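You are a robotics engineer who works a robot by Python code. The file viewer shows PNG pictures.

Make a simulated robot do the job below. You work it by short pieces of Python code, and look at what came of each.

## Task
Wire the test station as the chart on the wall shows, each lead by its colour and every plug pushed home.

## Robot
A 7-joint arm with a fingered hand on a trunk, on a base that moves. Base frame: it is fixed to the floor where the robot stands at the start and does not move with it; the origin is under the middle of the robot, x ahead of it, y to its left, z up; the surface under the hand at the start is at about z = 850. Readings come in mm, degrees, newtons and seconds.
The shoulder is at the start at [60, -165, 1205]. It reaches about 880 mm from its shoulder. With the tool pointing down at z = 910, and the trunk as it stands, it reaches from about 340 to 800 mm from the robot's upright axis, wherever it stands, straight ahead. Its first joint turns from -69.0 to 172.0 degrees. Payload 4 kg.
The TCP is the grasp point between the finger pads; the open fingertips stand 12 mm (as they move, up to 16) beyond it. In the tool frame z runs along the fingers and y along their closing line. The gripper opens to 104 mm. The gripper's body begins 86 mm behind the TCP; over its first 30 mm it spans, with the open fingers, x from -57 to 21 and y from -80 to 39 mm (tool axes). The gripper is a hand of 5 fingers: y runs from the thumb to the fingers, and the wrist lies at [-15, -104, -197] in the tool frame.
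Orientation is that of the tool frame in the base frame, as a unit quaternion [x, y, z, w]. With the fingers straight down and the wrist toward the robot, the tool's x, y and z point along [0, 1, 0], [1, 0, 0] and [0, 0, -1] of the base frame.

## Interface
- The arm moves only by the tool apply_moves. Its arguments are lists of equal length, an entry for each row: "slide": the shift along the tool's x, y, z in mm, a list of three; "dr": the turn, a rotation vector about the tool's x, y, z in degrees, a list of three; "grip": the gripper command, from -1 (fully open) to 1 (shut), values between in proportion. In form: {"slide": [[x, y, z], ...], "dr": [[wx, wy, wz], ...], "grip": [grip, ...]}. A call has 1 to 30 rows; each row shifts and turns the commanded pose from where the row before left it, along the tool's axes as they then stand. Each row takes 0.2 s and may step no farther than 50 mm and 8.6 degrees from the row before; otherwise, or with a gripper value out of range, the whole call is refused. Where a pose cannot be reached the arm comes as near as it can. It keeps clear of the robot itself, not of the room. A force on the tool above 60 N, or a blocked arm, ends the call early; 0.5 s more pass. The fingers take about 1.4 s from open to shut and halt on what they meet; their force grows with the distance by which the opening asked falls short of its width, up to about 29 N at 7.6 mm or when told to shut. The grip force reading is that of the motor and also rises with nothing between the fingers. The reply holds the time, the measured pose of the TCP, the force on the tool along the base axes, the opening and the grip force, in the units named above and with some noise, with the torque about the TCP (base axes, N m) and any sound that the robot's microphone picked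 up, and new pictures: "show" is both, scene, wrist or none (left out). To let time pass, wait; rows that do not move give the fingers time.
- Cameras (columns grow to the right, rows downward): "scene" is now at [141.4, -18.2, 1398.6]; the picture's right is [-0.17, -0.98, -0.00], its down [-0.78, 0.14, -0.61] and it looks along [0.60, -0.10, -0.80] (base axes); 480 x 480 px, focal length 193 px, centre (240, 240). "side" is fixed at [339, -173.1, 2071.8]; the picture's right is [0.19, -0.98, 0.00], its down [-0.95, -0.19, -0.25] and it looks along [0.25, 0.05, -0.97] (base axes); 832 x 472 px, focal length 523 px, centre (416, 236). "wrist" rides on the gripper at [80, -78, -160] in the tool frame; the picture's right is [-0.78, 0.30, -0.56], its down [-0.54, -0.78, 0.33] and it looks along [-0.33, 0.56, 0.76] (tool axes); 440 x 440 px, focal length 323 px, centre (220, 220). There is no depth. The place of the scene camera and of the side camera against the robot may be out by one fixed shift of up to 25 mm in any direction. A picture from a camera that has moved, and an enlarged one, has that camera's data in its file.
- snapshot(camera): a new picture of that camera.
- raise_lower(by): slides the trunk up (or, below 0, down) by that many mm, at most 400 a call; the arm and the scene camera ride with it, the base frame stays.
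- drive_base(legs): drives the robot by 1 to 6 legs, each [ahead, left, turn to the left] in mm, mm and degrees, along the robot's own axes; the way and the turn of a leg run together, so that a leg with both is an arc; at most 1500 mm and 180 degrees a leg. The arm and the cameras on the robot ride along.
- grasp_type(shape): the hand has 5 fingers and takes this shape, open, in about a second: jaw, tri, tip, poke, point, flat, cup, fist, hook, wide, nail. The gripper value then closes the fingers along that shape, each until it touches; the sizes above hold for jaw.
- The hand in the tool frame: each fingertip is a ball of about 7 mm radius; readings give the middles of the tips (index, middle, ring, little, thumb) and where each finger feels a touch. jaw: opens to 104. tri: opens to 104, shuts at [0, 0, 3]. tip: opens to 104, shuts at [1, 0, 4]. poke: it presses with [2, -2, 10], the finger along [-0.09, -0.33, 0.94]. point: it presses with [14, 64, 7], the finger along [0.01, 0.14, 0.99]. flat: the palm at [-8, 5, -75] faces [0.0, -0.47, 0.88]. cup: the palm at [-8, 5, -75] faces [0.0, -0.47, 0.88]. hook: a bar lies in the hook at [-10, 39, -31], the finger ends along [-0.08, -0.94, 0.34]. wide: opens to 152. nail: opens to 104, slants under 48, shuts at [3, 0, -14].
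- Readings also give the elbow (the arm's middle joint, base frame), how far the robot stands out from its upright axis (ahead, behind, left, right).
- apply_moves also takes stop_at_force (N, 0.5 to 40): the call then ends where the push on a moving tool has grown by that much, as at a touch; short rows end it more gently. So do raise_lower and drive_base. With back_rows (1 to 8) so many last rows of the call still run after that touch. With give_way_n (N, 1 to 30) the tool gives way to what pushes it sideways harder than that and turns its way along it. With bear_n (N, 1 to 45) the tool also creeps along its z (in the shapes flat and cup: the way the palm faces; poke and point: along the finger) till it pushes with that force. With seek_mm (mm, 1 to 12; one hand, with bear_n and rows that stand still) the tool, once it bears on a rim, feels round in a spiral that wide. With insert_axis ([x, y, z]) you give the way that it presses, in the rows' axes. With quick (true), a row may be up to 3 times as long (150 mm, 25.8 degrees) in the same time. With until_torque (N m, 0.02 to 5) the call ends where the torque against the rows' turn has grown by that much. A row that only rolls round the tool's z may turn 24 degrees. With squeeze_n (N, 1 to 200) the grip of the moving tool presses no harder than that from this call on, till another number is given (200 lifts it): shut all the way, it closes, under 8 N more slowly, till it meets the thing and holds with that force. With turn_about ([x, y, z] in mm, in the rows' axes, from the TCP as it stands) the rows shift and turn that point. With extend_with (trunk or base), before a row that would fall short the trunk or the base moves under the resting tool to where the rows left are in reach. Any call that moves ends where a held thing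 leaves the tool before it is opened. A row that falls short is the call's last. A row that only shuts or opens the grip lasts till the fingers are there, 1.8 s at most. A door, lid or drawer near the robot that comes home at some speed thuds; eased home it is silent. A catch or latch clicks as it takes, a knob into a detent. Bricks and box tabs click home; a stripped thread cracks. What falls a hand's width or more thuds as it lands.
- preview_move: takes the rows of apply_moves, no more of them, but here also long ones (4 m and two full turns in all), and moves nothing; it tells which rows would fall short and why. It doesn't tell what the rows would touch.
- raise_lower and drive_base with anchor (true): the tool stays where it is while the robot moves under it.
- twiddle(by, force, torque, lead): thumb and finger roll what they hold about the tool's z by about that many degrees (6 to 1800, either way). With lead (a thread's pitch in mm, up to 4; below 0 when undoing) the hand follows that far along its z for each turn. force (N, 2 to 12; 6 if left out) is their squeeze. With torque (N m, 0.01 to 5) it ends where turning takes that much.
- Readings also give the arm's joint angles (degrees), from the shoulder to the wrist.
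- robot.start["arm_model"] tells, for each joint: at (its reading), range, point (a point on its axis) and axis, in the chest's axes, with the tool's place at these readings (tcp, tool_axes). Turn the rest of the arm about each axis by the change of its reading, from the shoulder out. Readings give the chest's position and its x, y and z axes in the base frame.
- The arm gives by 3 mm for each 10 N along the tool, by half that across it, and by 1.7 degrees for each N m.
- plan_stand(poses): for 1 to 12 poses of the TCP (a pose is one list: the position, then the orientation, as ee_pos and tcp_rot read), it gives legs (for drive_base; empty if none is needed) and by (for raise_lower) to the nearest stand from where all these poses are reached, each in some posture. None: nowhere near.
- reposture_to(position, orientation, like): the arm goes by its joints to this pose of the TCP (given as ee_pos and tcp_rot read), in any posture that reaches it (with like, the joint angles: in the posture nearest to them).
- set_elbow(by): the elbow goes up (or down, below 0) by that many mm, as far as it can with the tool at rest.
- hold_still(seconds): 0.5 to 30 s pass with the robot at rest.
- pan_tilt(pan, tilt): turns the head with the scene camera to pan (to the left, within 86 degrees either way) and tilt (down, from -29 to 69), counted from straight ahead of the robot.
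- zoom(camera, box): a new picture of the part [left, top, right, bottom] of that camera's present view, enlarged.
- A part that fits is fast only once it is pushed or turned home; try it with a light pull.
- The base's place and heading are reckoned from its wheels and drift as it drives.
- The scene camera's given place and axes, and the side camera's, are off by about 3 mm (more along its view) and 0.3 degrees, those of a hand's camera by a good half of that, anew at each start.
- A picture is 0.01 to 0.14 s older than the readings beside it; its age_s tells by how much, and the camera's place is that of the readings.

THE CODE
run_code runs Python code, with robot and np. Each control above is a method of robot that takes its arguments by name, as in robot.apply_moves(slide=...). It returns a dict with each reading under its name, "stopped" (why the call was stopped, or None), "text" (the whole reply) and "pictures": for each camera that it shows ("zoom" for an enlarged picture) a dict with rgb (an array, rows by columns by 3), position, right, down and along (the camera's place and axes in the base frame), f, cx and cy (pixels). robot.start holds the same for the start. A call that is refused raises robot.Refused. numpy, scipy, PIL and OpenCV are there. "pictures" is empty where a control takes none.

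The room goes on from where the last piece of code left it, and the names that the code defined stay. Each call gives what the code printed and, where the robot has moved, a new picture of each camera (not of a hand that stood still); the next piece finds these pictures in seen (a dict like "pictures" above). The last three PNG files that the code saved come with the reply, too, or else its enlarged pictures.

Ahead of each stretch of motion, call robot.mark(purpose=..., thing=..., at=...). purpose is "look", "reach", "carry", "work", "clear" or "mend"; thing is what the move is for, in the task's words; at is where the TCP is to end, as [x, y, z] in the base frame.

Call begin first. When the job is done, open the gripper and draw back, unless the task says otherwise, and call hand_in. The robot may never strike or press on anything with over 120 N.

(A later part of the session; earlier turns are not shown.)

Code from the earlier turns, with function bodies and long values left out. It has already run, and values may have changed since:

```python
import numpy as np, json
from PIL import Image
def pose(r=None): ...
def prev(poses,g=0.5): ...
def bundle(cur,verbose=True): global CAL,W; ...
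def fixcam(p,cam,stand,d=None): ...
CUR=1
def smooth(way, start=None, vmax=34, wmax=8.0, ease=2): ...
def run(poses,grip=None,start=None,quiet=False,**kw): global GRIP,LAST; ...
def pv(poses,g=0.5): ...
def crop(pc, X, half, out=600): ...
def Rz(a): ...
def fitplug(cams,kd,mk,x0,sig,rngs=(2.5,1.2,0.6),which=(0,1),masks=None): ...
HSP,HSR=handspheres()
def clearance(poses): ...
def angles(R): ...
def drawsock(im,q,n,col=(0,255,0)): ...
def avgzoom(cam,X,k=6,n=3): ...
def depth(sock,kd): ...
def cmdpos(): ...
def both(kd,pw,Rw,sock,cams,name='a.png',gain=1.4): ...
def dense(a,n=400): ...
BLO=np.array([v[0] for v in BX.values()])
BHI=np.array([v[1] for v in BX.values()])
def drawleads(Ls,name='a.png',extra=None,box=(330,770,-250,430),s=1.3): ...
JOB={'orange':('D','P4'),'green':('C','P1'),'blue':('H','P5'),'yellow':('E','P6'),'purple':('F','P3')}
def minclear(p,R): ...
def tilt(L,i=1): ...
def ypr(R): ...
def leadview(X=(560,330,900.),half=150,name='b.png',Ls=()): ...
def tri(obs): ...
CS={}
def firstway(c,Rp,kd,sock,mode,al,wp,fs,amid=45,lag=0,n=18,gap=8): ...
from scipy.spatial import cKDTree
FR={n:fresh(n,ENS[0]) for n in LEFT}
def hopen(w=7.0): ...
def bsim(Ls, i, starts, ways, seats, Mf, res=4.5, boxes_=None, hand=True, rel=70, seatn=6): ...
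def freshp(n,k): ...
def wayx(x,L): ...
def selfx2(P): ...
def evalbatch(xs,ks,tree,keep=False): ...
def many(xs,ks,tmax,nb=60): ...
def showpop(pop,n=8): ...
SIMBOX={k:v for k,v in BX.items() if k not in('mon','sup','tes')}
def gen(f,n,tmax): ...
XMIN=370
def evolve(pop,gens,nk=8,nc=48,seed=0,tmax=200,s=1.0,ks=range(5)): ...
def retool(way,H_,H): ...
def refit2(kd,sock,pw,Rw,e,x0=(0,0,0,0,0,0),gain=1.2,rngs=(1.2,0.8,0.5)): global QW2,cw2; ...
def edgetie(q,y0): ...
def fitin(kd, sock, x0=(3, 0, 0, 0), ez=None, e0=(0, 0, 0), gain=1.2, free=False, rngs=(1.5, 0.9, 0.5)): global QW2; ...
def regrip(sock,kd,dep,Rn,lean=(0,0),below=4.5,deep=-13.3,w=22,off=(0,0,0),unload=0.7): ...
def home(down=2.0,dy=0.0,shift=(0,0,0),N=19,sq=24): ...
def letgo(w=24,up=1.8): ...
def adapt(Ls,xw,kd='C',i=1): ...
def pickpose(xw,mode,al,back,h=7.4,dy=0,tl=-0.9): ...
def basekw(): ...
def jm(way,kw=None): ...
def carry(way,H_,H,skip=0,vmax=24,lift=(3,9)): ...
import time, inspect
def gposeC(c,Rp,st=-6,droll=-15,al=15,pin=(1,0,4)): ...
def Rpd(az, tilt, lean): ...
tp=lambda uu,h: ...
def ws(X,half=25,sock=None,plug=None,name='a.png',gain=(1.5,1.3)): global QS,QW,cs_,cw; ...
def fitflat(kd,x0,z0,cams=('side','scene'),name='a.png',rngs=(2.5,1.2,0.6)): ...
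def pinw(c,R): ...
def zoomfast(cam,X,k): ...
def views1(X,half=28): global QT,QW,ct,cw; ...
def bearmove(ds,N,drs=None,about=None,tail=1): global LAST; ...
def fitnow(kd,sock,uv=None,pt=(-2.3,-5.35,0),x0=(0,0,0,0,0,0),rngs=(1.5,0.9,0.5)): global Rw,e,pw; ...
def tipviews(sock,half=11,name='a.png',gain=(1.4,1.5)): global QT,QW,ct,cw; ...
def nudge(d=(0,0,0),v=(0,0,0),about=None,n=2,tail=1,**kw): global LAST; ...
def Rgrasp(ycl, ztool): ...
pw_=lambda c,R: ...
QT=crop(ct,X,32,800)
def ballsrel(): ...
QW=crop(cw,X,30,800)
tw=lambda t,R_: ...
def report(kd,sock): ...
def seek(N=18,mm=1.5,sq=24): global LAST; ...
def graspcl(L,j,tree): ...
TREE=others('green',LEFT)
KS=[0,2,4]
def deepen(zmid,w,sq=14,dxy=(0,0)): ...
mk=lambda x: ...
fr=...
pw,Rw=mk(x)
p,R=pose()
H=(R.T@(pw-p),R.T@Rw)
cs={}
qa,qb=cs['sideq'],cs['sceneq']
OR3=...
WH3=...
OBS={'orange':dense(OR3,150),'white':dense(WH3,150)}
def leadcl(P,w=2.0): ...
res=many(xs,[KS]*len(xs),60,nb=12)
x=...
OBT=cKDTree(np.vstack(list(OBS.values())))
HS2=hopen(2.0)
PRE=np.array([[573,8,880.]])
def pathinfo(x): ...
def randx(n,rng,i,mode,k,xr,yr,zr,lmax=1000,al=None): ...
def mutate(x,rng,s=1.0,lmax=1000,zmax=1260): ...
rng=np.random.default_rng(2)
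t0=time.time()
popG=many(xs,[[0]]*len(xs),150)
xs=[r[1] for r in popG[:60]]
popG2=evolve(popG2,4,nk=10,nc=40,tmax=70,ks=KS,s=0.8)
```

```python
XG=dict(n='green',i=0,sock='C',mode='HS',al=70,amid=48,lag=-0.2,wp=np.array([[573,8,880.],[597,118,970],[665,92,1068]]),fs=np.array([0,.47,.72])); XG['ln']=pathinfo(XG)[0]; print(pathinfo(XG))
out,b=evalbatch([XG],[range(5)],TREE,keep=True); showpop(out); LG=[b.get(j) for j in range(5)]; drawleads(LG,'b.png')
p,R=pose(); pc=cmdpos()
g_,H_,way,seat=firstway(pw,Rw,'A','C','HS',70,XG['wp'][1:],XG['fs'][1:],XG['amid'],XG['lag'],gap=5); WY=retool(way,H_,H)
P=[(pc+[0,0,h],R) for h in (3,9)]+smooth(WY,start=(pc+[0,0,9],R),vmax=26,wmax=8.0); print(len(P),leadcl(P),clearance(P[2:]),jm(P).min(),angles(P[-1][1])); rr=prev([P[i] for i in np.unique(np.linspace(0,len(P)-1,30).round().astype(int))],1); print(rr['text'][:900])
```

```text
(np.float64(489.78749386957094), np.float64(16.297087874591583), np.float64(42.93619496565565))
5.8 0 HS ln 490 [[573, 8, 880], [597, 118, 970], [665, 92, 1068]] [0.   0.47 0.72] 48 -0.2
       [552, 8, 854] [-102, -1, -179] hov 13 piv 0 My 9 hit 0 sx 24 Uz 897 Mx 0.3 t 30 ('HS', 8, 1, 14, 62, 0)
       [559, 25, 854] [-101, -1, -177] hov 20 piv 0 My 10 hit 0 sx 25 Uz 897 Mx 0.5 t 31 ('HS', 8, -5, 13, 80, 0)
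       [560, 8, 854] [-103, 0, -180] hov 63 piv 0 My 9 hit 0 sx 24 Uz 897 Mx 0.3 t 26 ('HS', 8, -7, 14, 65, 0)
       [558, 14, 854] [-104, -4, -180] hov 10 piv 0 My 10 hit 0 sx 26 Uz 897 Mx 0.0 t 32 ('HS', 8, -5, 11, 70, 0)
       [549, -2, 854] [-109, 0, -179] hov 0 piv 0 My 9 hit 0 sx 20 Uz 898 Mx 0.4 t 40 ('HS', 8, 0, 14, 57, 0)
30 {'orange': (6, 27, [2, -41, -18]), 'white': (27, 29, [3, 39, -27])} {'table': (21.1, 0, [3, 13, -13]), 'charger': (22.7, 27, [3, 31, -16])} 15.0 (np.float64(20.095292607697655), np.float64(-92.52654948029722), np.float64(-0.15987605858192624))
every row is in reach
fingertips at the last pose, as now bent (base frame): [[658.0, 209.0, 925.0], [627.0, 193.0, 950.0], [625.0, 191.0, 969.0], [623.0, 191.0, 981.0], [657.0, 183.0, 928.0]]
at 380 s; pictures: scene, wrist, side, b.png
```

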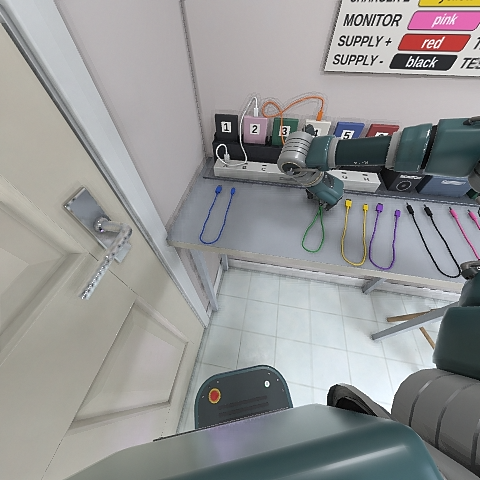

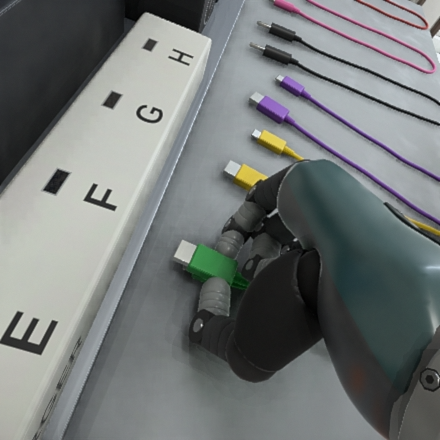

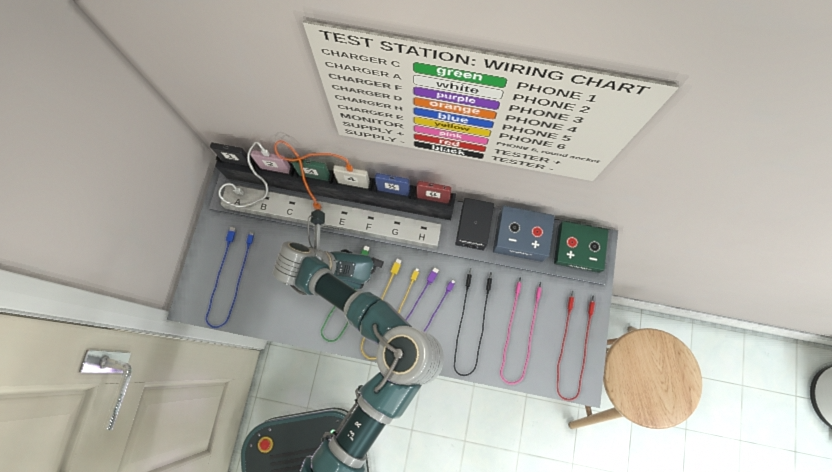

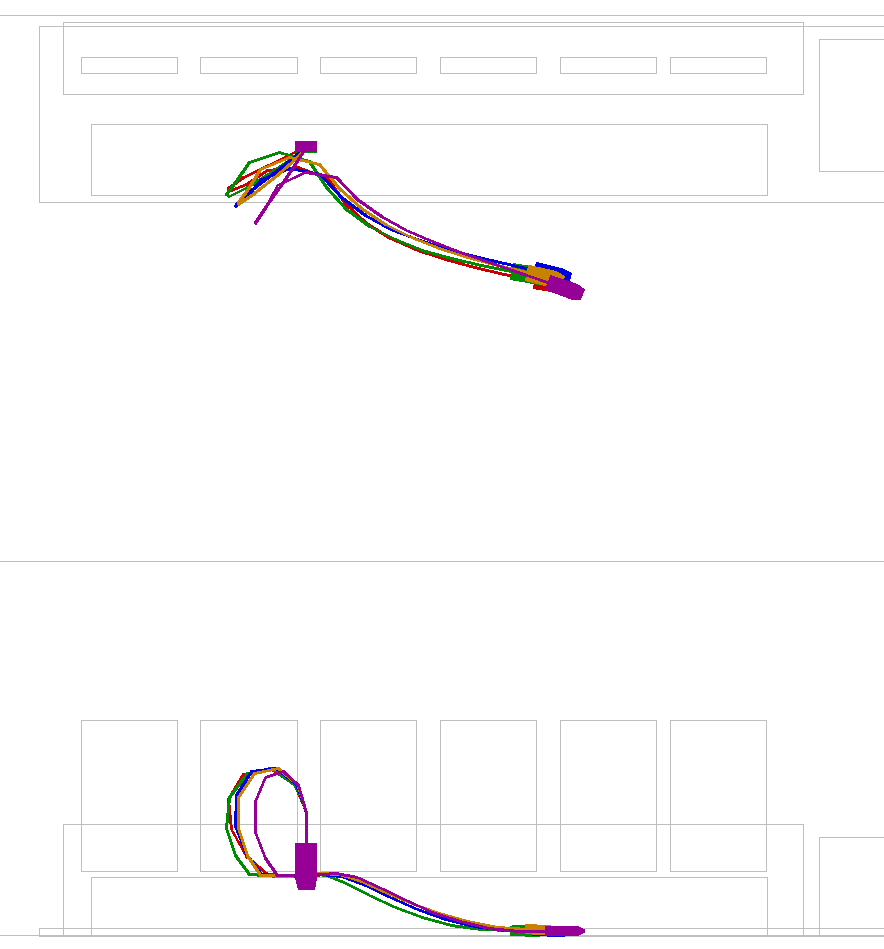

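```python
def evalbatch(xs,ks,tree,keep=False):
    Ls=[];st=[];ws=[];se=[]; i=xs[0]['i']
    for x,kk in zip(xs,ks):
        g,H_,way,seat=wayx(x,freshp(x['n'],0))
        for k in kk: Ls.append(freshp(x['n'],k)); st.append(g); ws.append(way); se.append(seat)
    b,o=bsim(Ls,i,st,ws,se,60,boxes_=SIMBOX); c,R=b.plug(1-i); Mx=np.abs(b.pivot(1-i)[:,0]); out=[]; j=0
    for x,kk in zip(xs,ks):
        cs_=[];I=[]
        for k in kk:
            L=b.get(j); tr=o['tr'][j]; Q=np.concatenate([tr,(tr[:,1:]+tr[:,:-1])/2],1)[2:]; low=Q[...,2]<860; dd=np.full(low.shape,99.); dd[low]=tree.query(Q[low][:,:2])[0]; hit=int((dd<6).any(1).sum())
            sx=float(min(selfx2(tr).min(),selfx2(L.P))); tl=tilt(L,1-i); th=np.degrees(np.arcsin(min(1,abs(o['hov'][1][j][2,1])))); pit=abs(np.degrees(np.arcsin(R[j][2,0])))
            D_=dense(L.P[4:] if i==0 else L.P[1:-3],120); ds=np.linalg.norm(np.maximum(0,np.abs(D_-W[x['sock']]-[0,0,12])-[4,8,12]),axis=1).min()
            ob=min(OBT.query(Q.reshape(-1,3))[0].min(),OBT.query(D_)[0].min())
            v,g=graspcl(L,1-i,tree) if tl<40 else (-10,None)
            cost=tl/12+th/40+pit/8+max(0,c[j][2]-858)/3+max(0,380-c[j][0])/8+hit*0.25+max(0,9-sx)*0.3+max(0,10-v)*0.15+max(0,14-ds)*0.2+min(o['touch'][j],60)/100+max(0,5-ob)*0.05
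            cs_.append(cost); I.append('%s %s hov %d hit %d sx %d ds %d ob %d Mx %.1f t %d %s'%(c[j].round().astype(int).tolist(),ypr(R[j]).astype(int).tolist(),th,hit,sx,ds,ob,Mx[j],o['touch'][j],g)); j+=1
        out.append((float(np.mean(cs_)*0.6+np.max(cs_)*0.4)+x['ln']/500,x,I))
    return (out,b) if keep else out
MODES=('HS',); t0=time.time()
xs=[r[1] for r in popG2[:40]]+[r[1] for r in popG[:70]]; popG3=many(xs,[KS]*len(xs),100); popG3=evolve(popG3,4,nk=10,nc=40,tmax=70,ks=KS,s=0.9); print(time.time()-t0); showpop(popG3,10)
```

```text
74.88921165466309
2.6 0 HS ln 866 [[573, 8, 880], [655, 131, 989], [609, -135, 1024]] [0.   0.58 0.66] 71 -0.2
       [539, -8, 854] [-113, -1, 179] hov 1 hit 0 sx 23 ds 62 ob 3 Mx 0.7 t 0 ('HS', 8, 7, 13, 47, 0)
       [543, -8, 854] [-109, -1, 179] hov 0 hit 0 sx 22 ds 61 ob 4 Mx 0.6 t 0 ('HS', 8, 5, 14, 50, 0)
       [540, -12, 854] [-97, 1, -179] hov 0 hit 0 sx 19 ds 59 ob 3 Mx 0.1 t 0 ('HS', 0, 10, 14, 43, 0)
2.8 0 HS ln 652 [[573, 8, 880], [622, 42, 1015], [600, -95, 1006]] [0.   0.68 0.92] 66 0.0
       [543, -8, 854] [-115, -1, -179] hov 1 hit 0 sx 23 ds 65 ob 2 Mx 0.5 t 0 ('HS', 8, 3, 13, 47, 0)
       [545, -10, 854] [-112, -1, -179] hov 0 hit 0 sx 22 ds 66 ob 4 Mx 0.3 t 0 ('HS', 8, 2, 14, 47, 0)
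       [546, -14, 854] [-100, 0, 180] hov 0 hit 0 sx 20 ds 58 ob 3 Mx 0.3 t 0 ('HS', 8, 8, 14, 38, 0)
2.9 0 HS ln 532 [[573, 8, 880], [602, 128, 955], [682, 86, 1073]] [0.   0.58 0.69] 68 0.4
       [544, 11, 854] [-101, 0, -179] hov 0 hit 0 sx 22 ds 11 ob 31 Mx 0.4 t 30 ('HS', 8, 9, 14, 63, 0)
       [546, 8, 854] [-103, 0, -180] hov 0 hit 0 sx 21 ds 10 ob 31 Mx 0.3 t 30 ('HS', 8, 6, 14, 62, 0)
       [543, 1, 854] [-111, 0, -179] hov 0 hit 0 sx 19 ds 19 ob 34 Mx 0.4 t 39 ('HS', 8, 4, 14, 59, 0)
2.9 0 HS ln 685 [[573, 8, 880], [593, 73, 1024], [597, -89, 1015]] [0.   0.53 0.91] 67 -0.1
       [541, -5, 854] [-118, -1, -179] hov 1 hit 0 sx 24 ds 66 ob 4 Mx 0.5 t 0 ('HS', 0, 4, 12, 41, 0)
       [546, -8, 854] [-121, -2, 180] hov 0 hit 0 sx 23 ds 66 ob 1 Mx 0.3 t 0 ('HS', -8, 2, 10, 30, 0)
       [543, -13, 854] [-104, 0, 180] hov 0 hit 0 sx 21 ds 62 ob 1 Mx 0.3 t 0 ('HS', 8, 9, 14, 42, 0)
2.9 0 HS ln 698 [[573, 8, 880], [588, 64, 1040], [574, -91, 1001]] [0.   0.71 0.85] 80 0.7
       [548, -7, 854] [-106, 0, -179] hov 1 hit 0 sx 24 ds 56 ob 4 Mx 0.5 t 0 ('HS', 8, 3, 14, 50, 0)
       [547, -10, 854] [-107, -1, -177] hov 1 hit 0 sx 23 ds 28 ob 4 Mx 1.5 t 0 ('HS', 8, 2, 13, 47, 0)
       [549, -19, 854] [-91, 1, -177] hov 3 hit 0 sx 21 ds 30 ob 2 Mx 1.0 t 0 ('HS', 8, 13, 15, 28, 0)
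3.0 0 HS ln 690 [[573, 8, 880], [599, 99, 983], [583, -83, 1021]] [0.   0.48 0.85] 67 -0.0
       [541, -9, 854] [-120, -1, -178] hov 2 hit 0 sx 23 ds 45 ob 5 Mx 0.8 t 0 ('HS', -8, 6, 10, 29, 0)
       [544, -8, 854] [-116, -1, -177] hov 2 hit 0 sx 22 ds 55 ob 2 Mx 1.4 t 0 ('HS', 8, 2, 13, 46, 0)
       [545, -14, 854] [-102, 0, 180] hov 0 hit 0 sx 20 ds 62 ob 1 Mx 0.3 t 0 ('HS', 8, 8, 14, 39, 0)
3.2 0 HS ln 629 [[573, 8, 880], [590, 51, 1021], [576, -77, 1006]] [0.   0.64 0.89] 69 0.2
       [541, -9, 854] [-118, -1, -176] hov 5 hit 0 sx 22 ds 57 ob 2 Mx 1.0 t 0 ('HS', 0, 4, 12, 37, 0)
       [549, -11, 854] [-112, -1, -178] hov 1 hit 0 sx 21 ds 47 ob 2 Mx 1.1 t 0 ('HS', 8, -2, 13, 48, 0)
       [550, -19, 854] [-89, 1, -177] hov 2 hit 0 sx 19 ds 30 ob 4 Mx 1.0 t 0 ('HS', 8, 12, 15, 27, 0)
3.3 0 HS ln 684 [[573, 8, 880], [592, 85, 1040], [594, -72, 1025]] [0.   0.49 0.87] 72 -0.0
       [540, -4, 854] [-118, -1, -170] hov 11 hit 0 sx 24 ds 55 ob 1 Mx 0.9 t 0 ('HS', -8, 6, 10, 35, 0)
       [545, -8, 854] [-114, -1, -177] hov 2 hit 0 sx 24 ds 56 ob 3 Mx 1.3 t 0 ('HS', 8, 1, 13, 48, 0)
       [542, -10, 854] [-106, 0, 180] hov 0 hit 0 sx 22 ds 65 ob 2 Mx 0.3 t 0 ('HS', 8, 8, 14, 45, 0)
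3.3 0 HS ln 490 [[573, 8, 880], [571, 96, 987], [681, 159, 1069]] [0.   0.57 0.79] 62 0.6
       [549, 12, 854] [-107, -1, -179] hov 1 hit 0 sx 22 ds 12 ob 32 Mx 0.2 t 28 ('HS', 8, 1, 13, 69, 0)
       [549, 9, 854] [-105, -1, -180] hov 1 hit 0 sx 22 ds 11 ob 34 Mx 0.2 t 29 ('HS', 8, 2, 14, 65, 0)
       [545, 5, 854] [-112, 0, -179] hov 0 hit 0 sx 19 ds 17 ob 40 Mx 0.4 t 38 ('HS', 8, 2, 14, 62, 0)
3.3 0 HS ln 642 [[573, 8, 880], [582, 38, 1019], [565, -90, 1003]] [0.   0.65 1.  ] 76 0.4
       [542, -10, 854] [-120, -5, 177] hov 2 hit 0 sx 23 ds 62 ob 1 Mx 1.1 t 0 ('HS', -8, 5, 7, 28, 0)
       [548, -11, 854] [-118, -2, 180] hov 0 hit 0 sx 23 ds 66 ob 4 Mx 0.3 t 0 ('HS', 0, -3, 12, 36, 0)
       [549, -14, 854] [-100, 0, 179] hov 0 hit 0 sx 20 ds 62 ob 1 Mx 0.5 t 0 ('HS', 8, 5, 14, 39, 0)
at 380 s; pictures: none, as the robot has not moved
```

```python
XG=popG3[2][1]; p,R=pose(); pc=cmdpos()
g_,H_,way,seat=firstway(pw,Rw,'A','C','HS',70,XG['wp'][1:],XG['fs'][1:],XG['amid'],XG['lag'],gap=5); WY=retool(way,H_,H)
P=[(pc+[0,0,h],R) for h in (3,9)]+smooth(WY,start=(pc+[0,0,9],R),vmax=28,wmax=8.2); lc=leadcl(P[:-4]); cl=clearance(P[2:-4]); print(len(P),lc,cl,jm(P).min()); txt=pv(P,1); print(txt)
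if txt.startswith('every') and min(v[0] for v in lc.values())>3 and min([v[0] for v in cl.values()]+[99])>5:
    robot.mark(purpose='carry',thing='green lead, big plug to Charger C',at=P[-1][0].round().tolist())
    r=run(P+[P[-1]],start=(pc,R),squeeze_n=16)
    views1(W['C']+[0,0,18],half=32); p,R=pose(); pw,Rw=p+R@H[0],R@H[1]; both('A',pw,Rw,'C',[QT,QW],gain=1.1)
```

```text
32 {'orange': (16, 19, [2, -41, -18]), 'white': (52, 27, [-31, 23, -34])} {'table': (21.7, 0, [3, 13, -13])} 14.0
every row is in reach
t 387.9 p [674.0, 193.1, 921.4] F [-0.7, 0.4, 0.1] T [-0.01, 0.01, -0.02] w 11.3 ff 15.9 q [79, 55, -86, 100, -157, 29, 165] el [339, -188, 1035]
   > touch: [[5.3, 7.9, -14.3], -, -, -, [4.2, -8.7, -16.5]]
   > joints allow a turn about the tool's z of: [0.0, -240.0]
   tips [3.8, 11.9, -14.0] [4.1, -12.4, -15.6]
   err [ 1.43 -2.47 -2.69] [-0.25  0.26 -0.17]
at 388 s; pictures: scene, wrist, side, a.png
```

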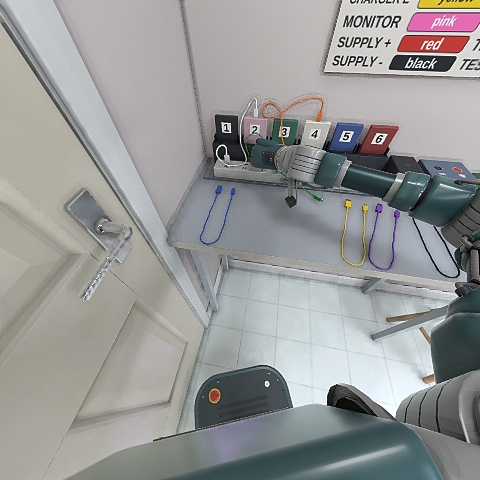

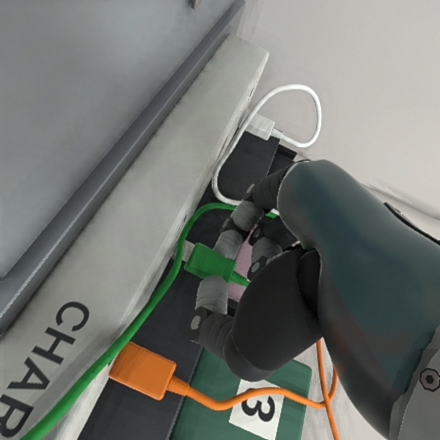

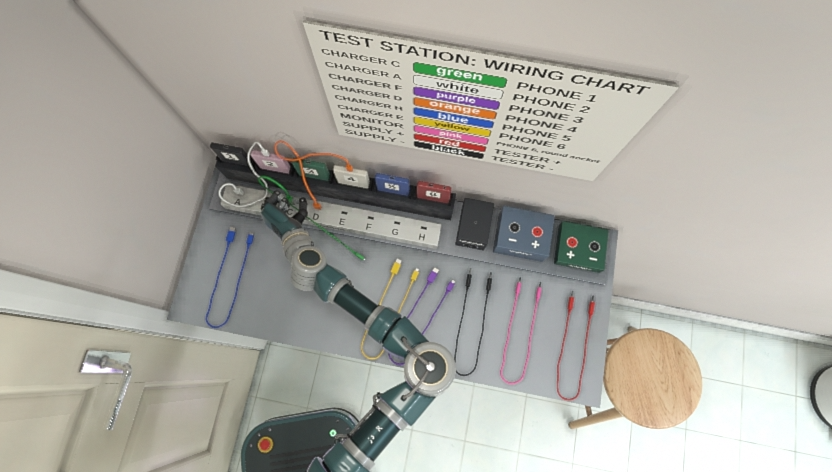

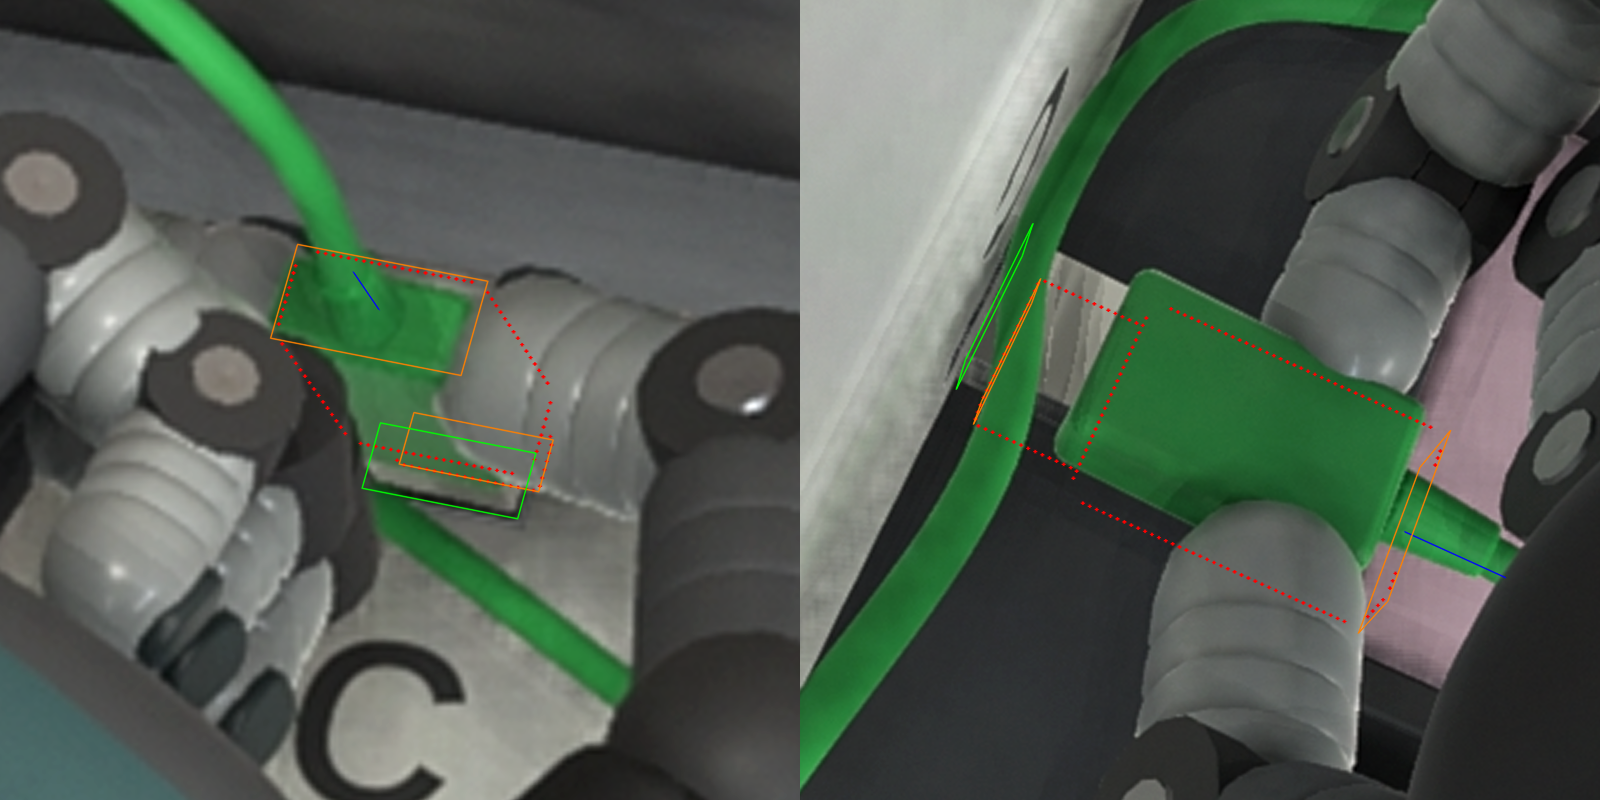

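```python
X=W['C']+[0,0,6]; ct=fixcam(avgzoom('side',X,6,4),'side',CUR); cw=fixcam(avgzoom('wrist',X,2.4,3),'wrist',CUR); QT=crop(ct,X,30,900); QW=crop(cw,X,30,900)
out=[]
for q in (QT,QW):
    im=(np.clip(q['rgb']/255*1.4,0,1)**0.8*255).astype(np.uint8); drawsock(im,q,'C',(255,0,255)); out.append(im)
Image.fromarray(np.hstack(out)).save('a.png'); print(cmdpos()-pose()[0],cw['position'])
leadview(X=(610,130,890.),half=170)
```

```text
[-0.69  1.89  0.77] [491.41 110.58 906.01]
at 388 s; pictures: scene, wrist, side, a.png, b.png
```

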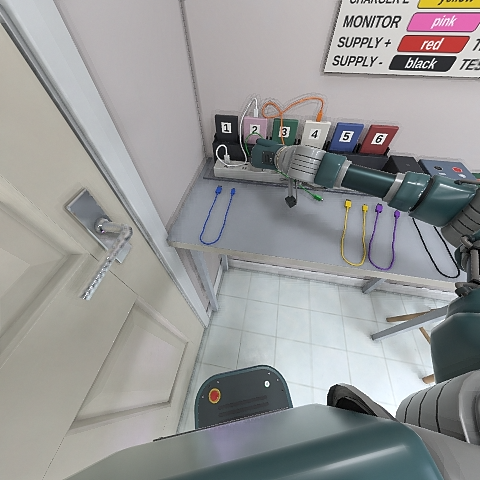

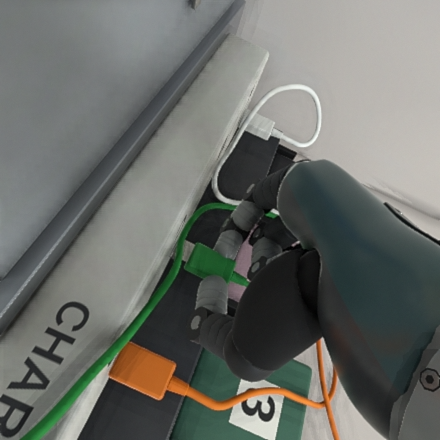

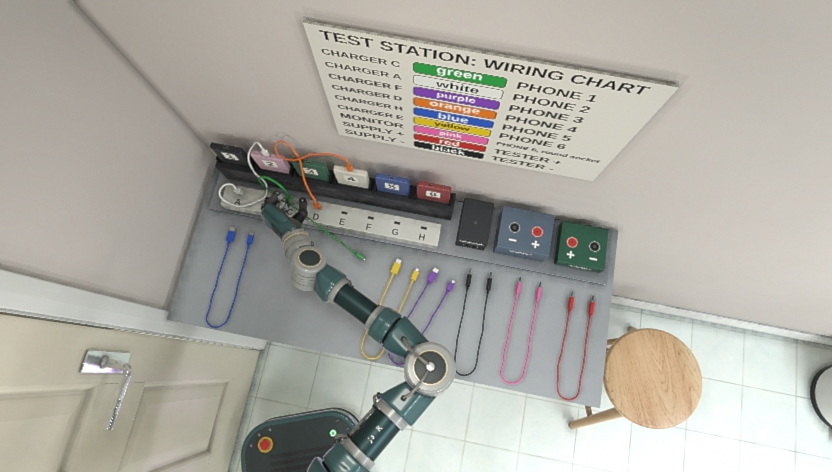

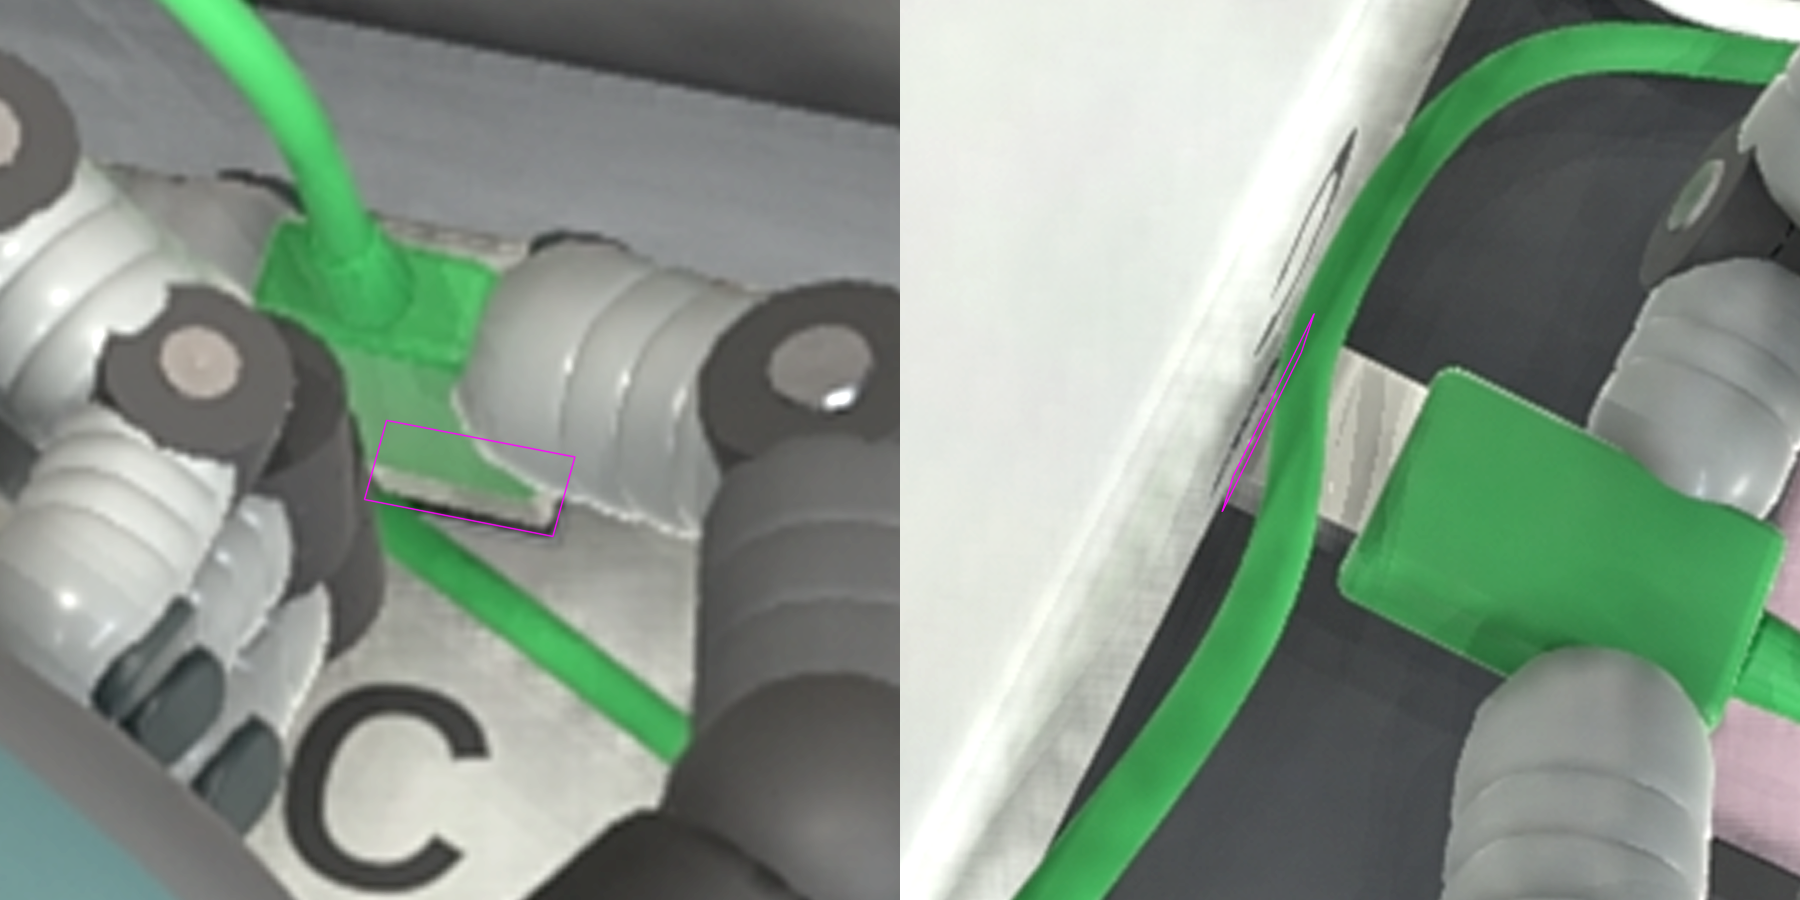

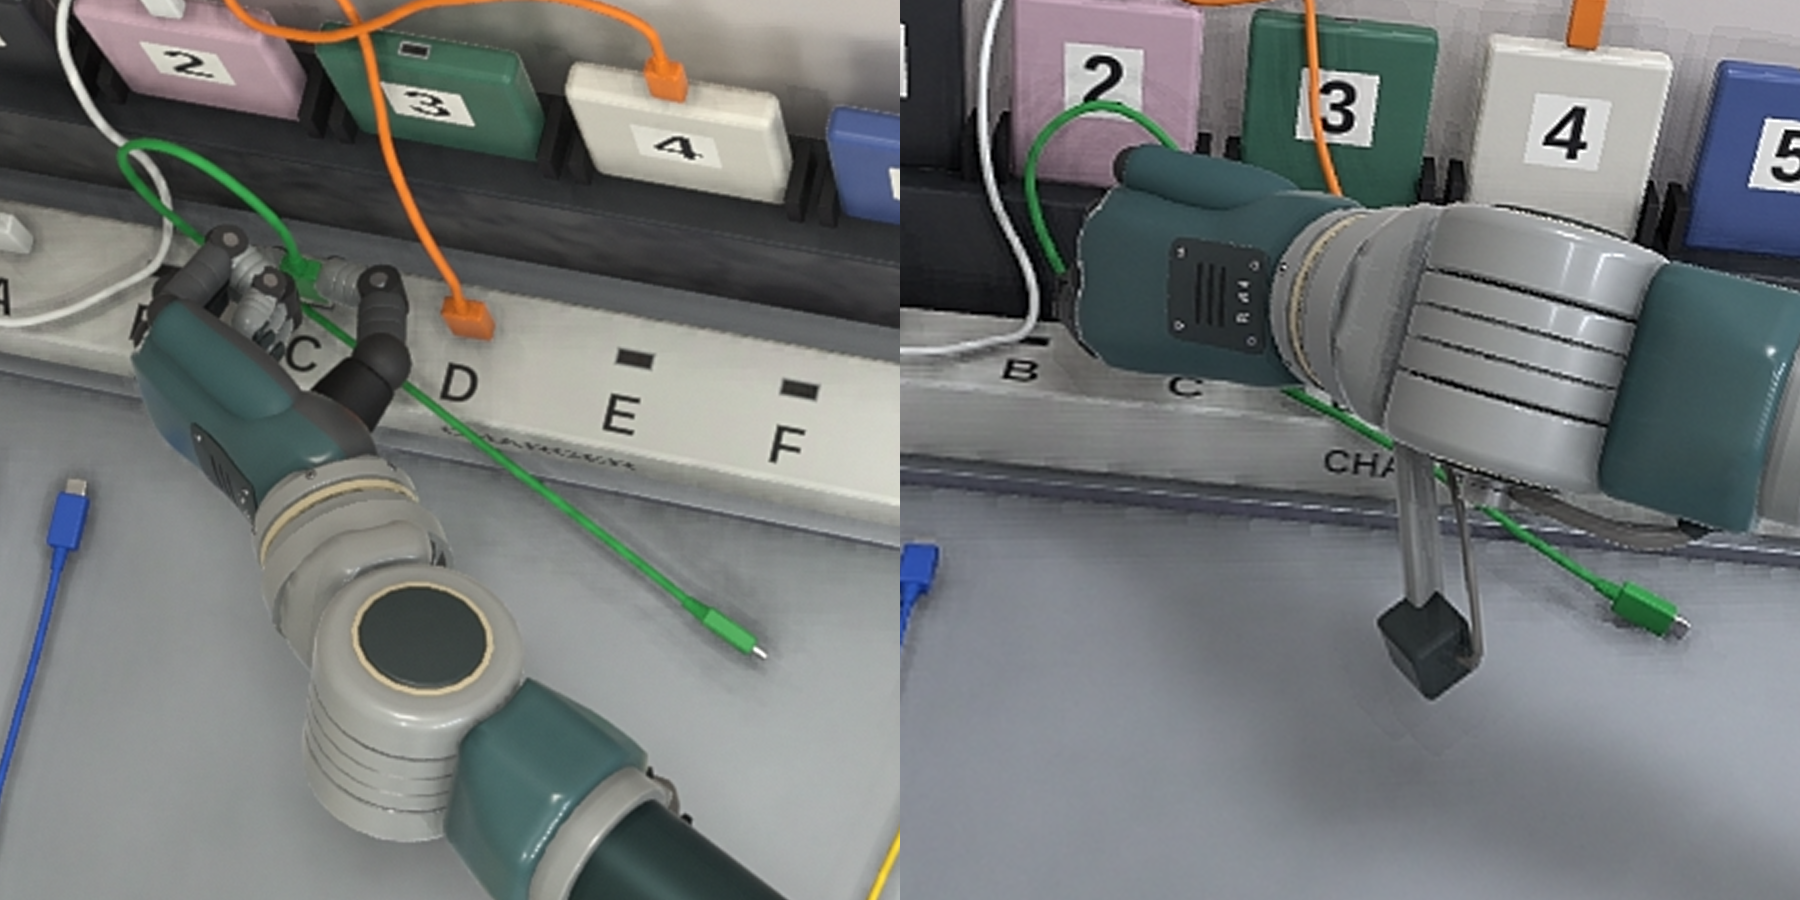

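```python
p,R=pose(); pc=cmdpos(); robot.mark(purpose='work',thing='green lead, big plug (move its lead off socket C)',at=p.round().tolist())
r=run([(pc+d,R) for d in np.array([[-3,0.5,0],[-7,1.5,0],[-10,2,0],[-10,2,0],[-6,0.5,0.3],[-2,-1,0.5],[0,-1.3,0.3],[0,-1.3,0.3]])],start=(pc,R),stop_at_force=4)
def aview(sock,half=30):
    global ct,cw,QT,QW
    X=W[sock]+[0,0,8]; ct=zoomfast('side',X,6); cw=zoomfast('wrist',X,2.4); QT=crop(ct,X,half,900); QW=crop(cw,X,half,900); out=[]
    for q in (QT,QW):
        im=(np.clip(q['rgb']/255*1.4,0,1)**0.8*255).astype(np.uint8); drawsock(im,q,sock,(255,0,255)); out.append(im)
    Image.fromarray(np.hstack(out)).save('a.png')
aview('C'); print(depth('C','A'))
```

```text
t 389.7 p [673.5, 193.2, 922.0] F [0.5, -0.4, -0.1] T [-0.01, -0.01, -0.02] w 11.3 ff 16.2 q [73, 55, -77, 100, -153, 31, 158] el [338, -189, 1014]
   > touch: [[5.4, 8.0, -14.6], -, -, -, [3.6, -8.3, -16.5]]
   > joints allow a turn about the tool's z of: [10.0, -240.0]
   tips [3.8, 11.9, -14.0] [4.1, -12.4, -15.6]
   err [ 0.19 -0.49 -0.47] [-0.   -0.07  0.  ]
[ 0.85 -2.43  2.97]
at 390 s; pictures: scene, wrist, side, a.png
```

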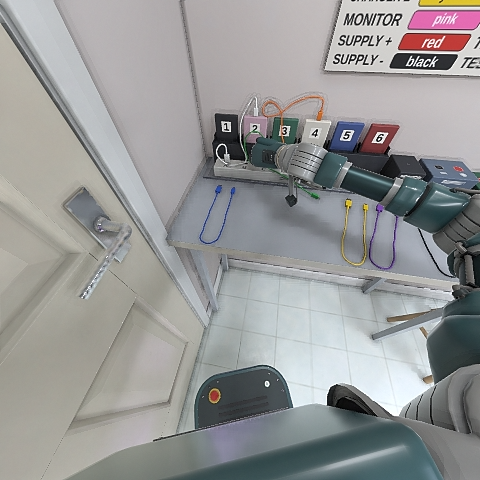

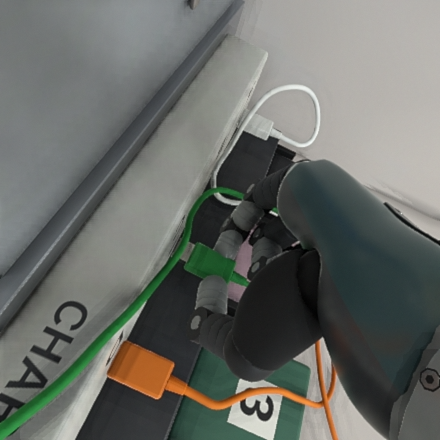

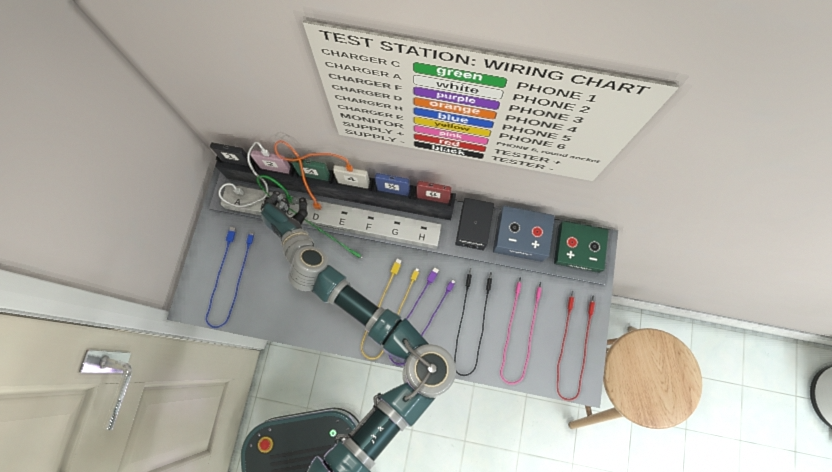

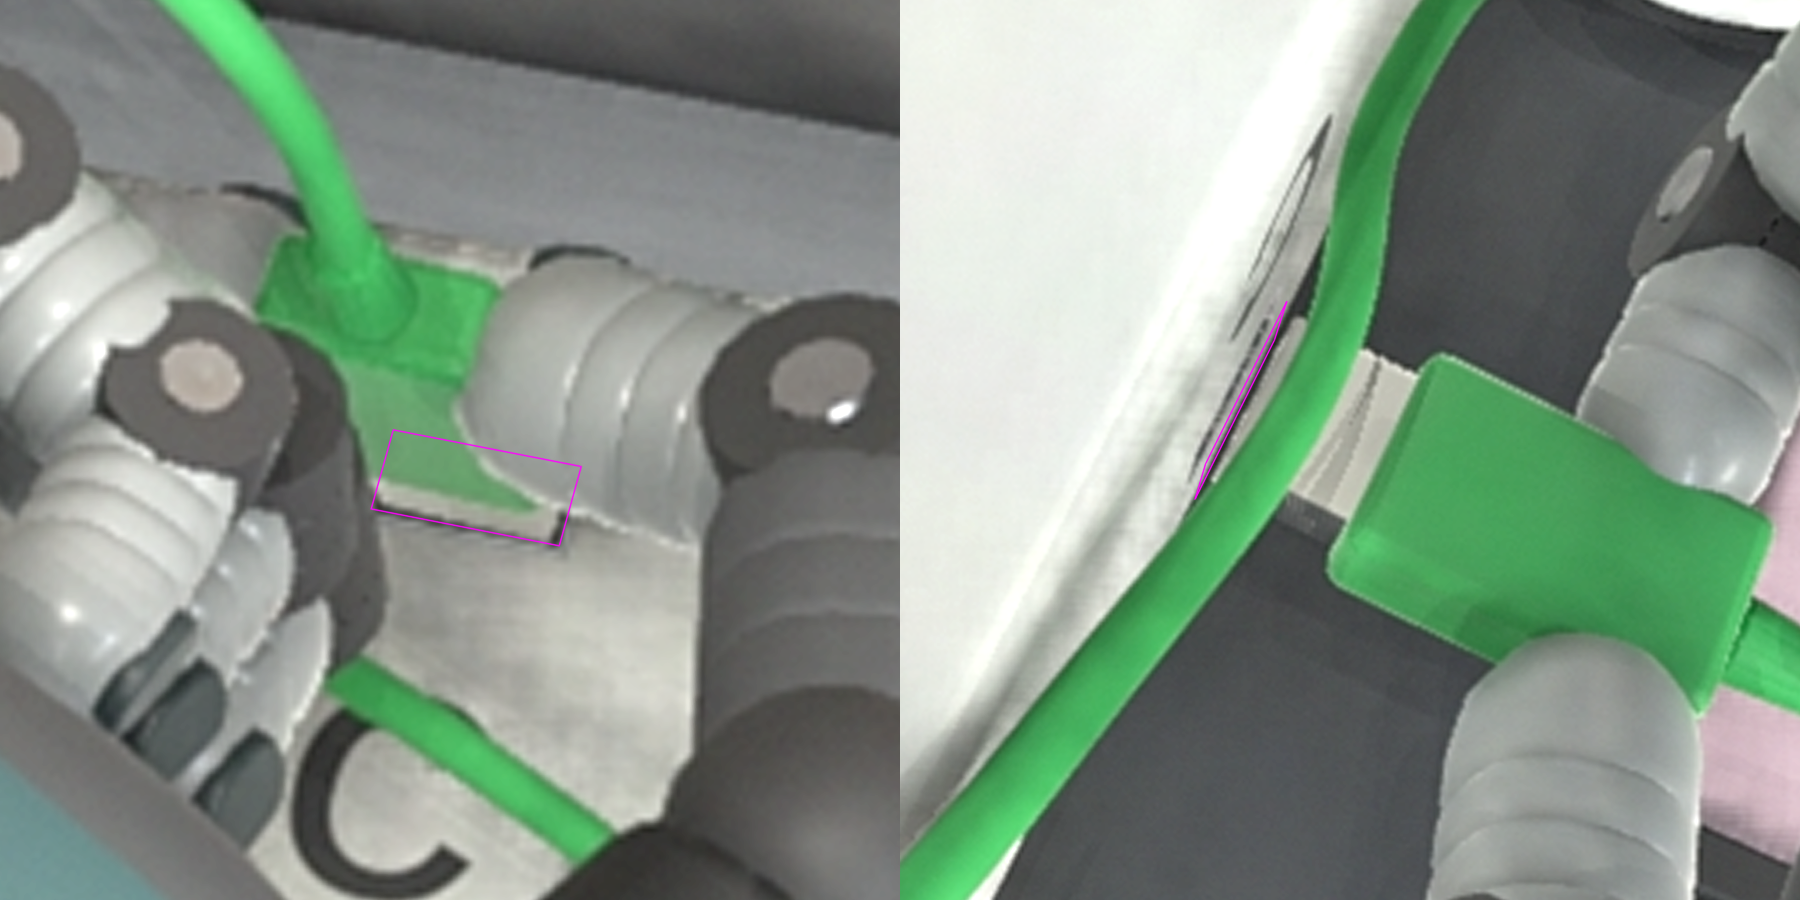

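```python
p,R=pose(); pc=cmdpos(); robot.mark(purpose='work',thing='green lead, big plug into Charger C',at=(p+[0,0,-10]).round().tolist())
r=run([(pc+[0.3,0.4,-h],R) for h in (0.7,1.5,2.3,3.1,4,5)],start=(pc,R),stop_at_force=2.5)
r=seek(N=19,mm=1.5,sq=24); print(depth('C','A'))
aview('C')
```

```text
t 391.3 p [674.7, 193.7, 919.0] F [-0.4, -0.4, 1.8] T [0.02, 0.05, -0.01] w 11.3 ff 16.0 q [63, 53, -64, 100, -150, 34, 148] el [331, -179, 977]
   > touch: [[5.0, 8.3, -14.1], -, -, -, [3.7, -7.3, -15.3]]
   > joints allow a turn about the tool's z of: [10.0, -240.0]
   tips [3.8, 11.9, -14.0] [4.1, -12.4, -15.6]
   err [ 1.06 -0.29  1.39] [0.19 0.07 0.13]
t 396.1 p [673.2, 195.1, 905.6] F [-0.5, -1.0, 3.1] T [0.0, 0.07, -0.01] w 10.1 ff 23.3 q [65, 52, -65, 97, -139, 35, 145] el [333, -179, 981]
   > mean force: [0.36, 0.05, 8.67]
   > touch: [[2.9, 7.8, -13.5], -, -, -, [1.5, -7.8, -15.6]]
   > joints allow a turn about the tool's z of: [20.0, -250.0]
   > the tool went since the first touch: [-0.6, 0.2, -10.4]
   > heard: snap
   > stopped in row 3: it sank and bears again, or is held from two sides; the commanded pose is now the measured one
   tips [2.8, 10.8, -14.0] [1.7, -12.9, -15.7]
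[ -2.53   0.55 -11.2 ]
at 396 s; pictures: scene, wrist, side, a.png
```

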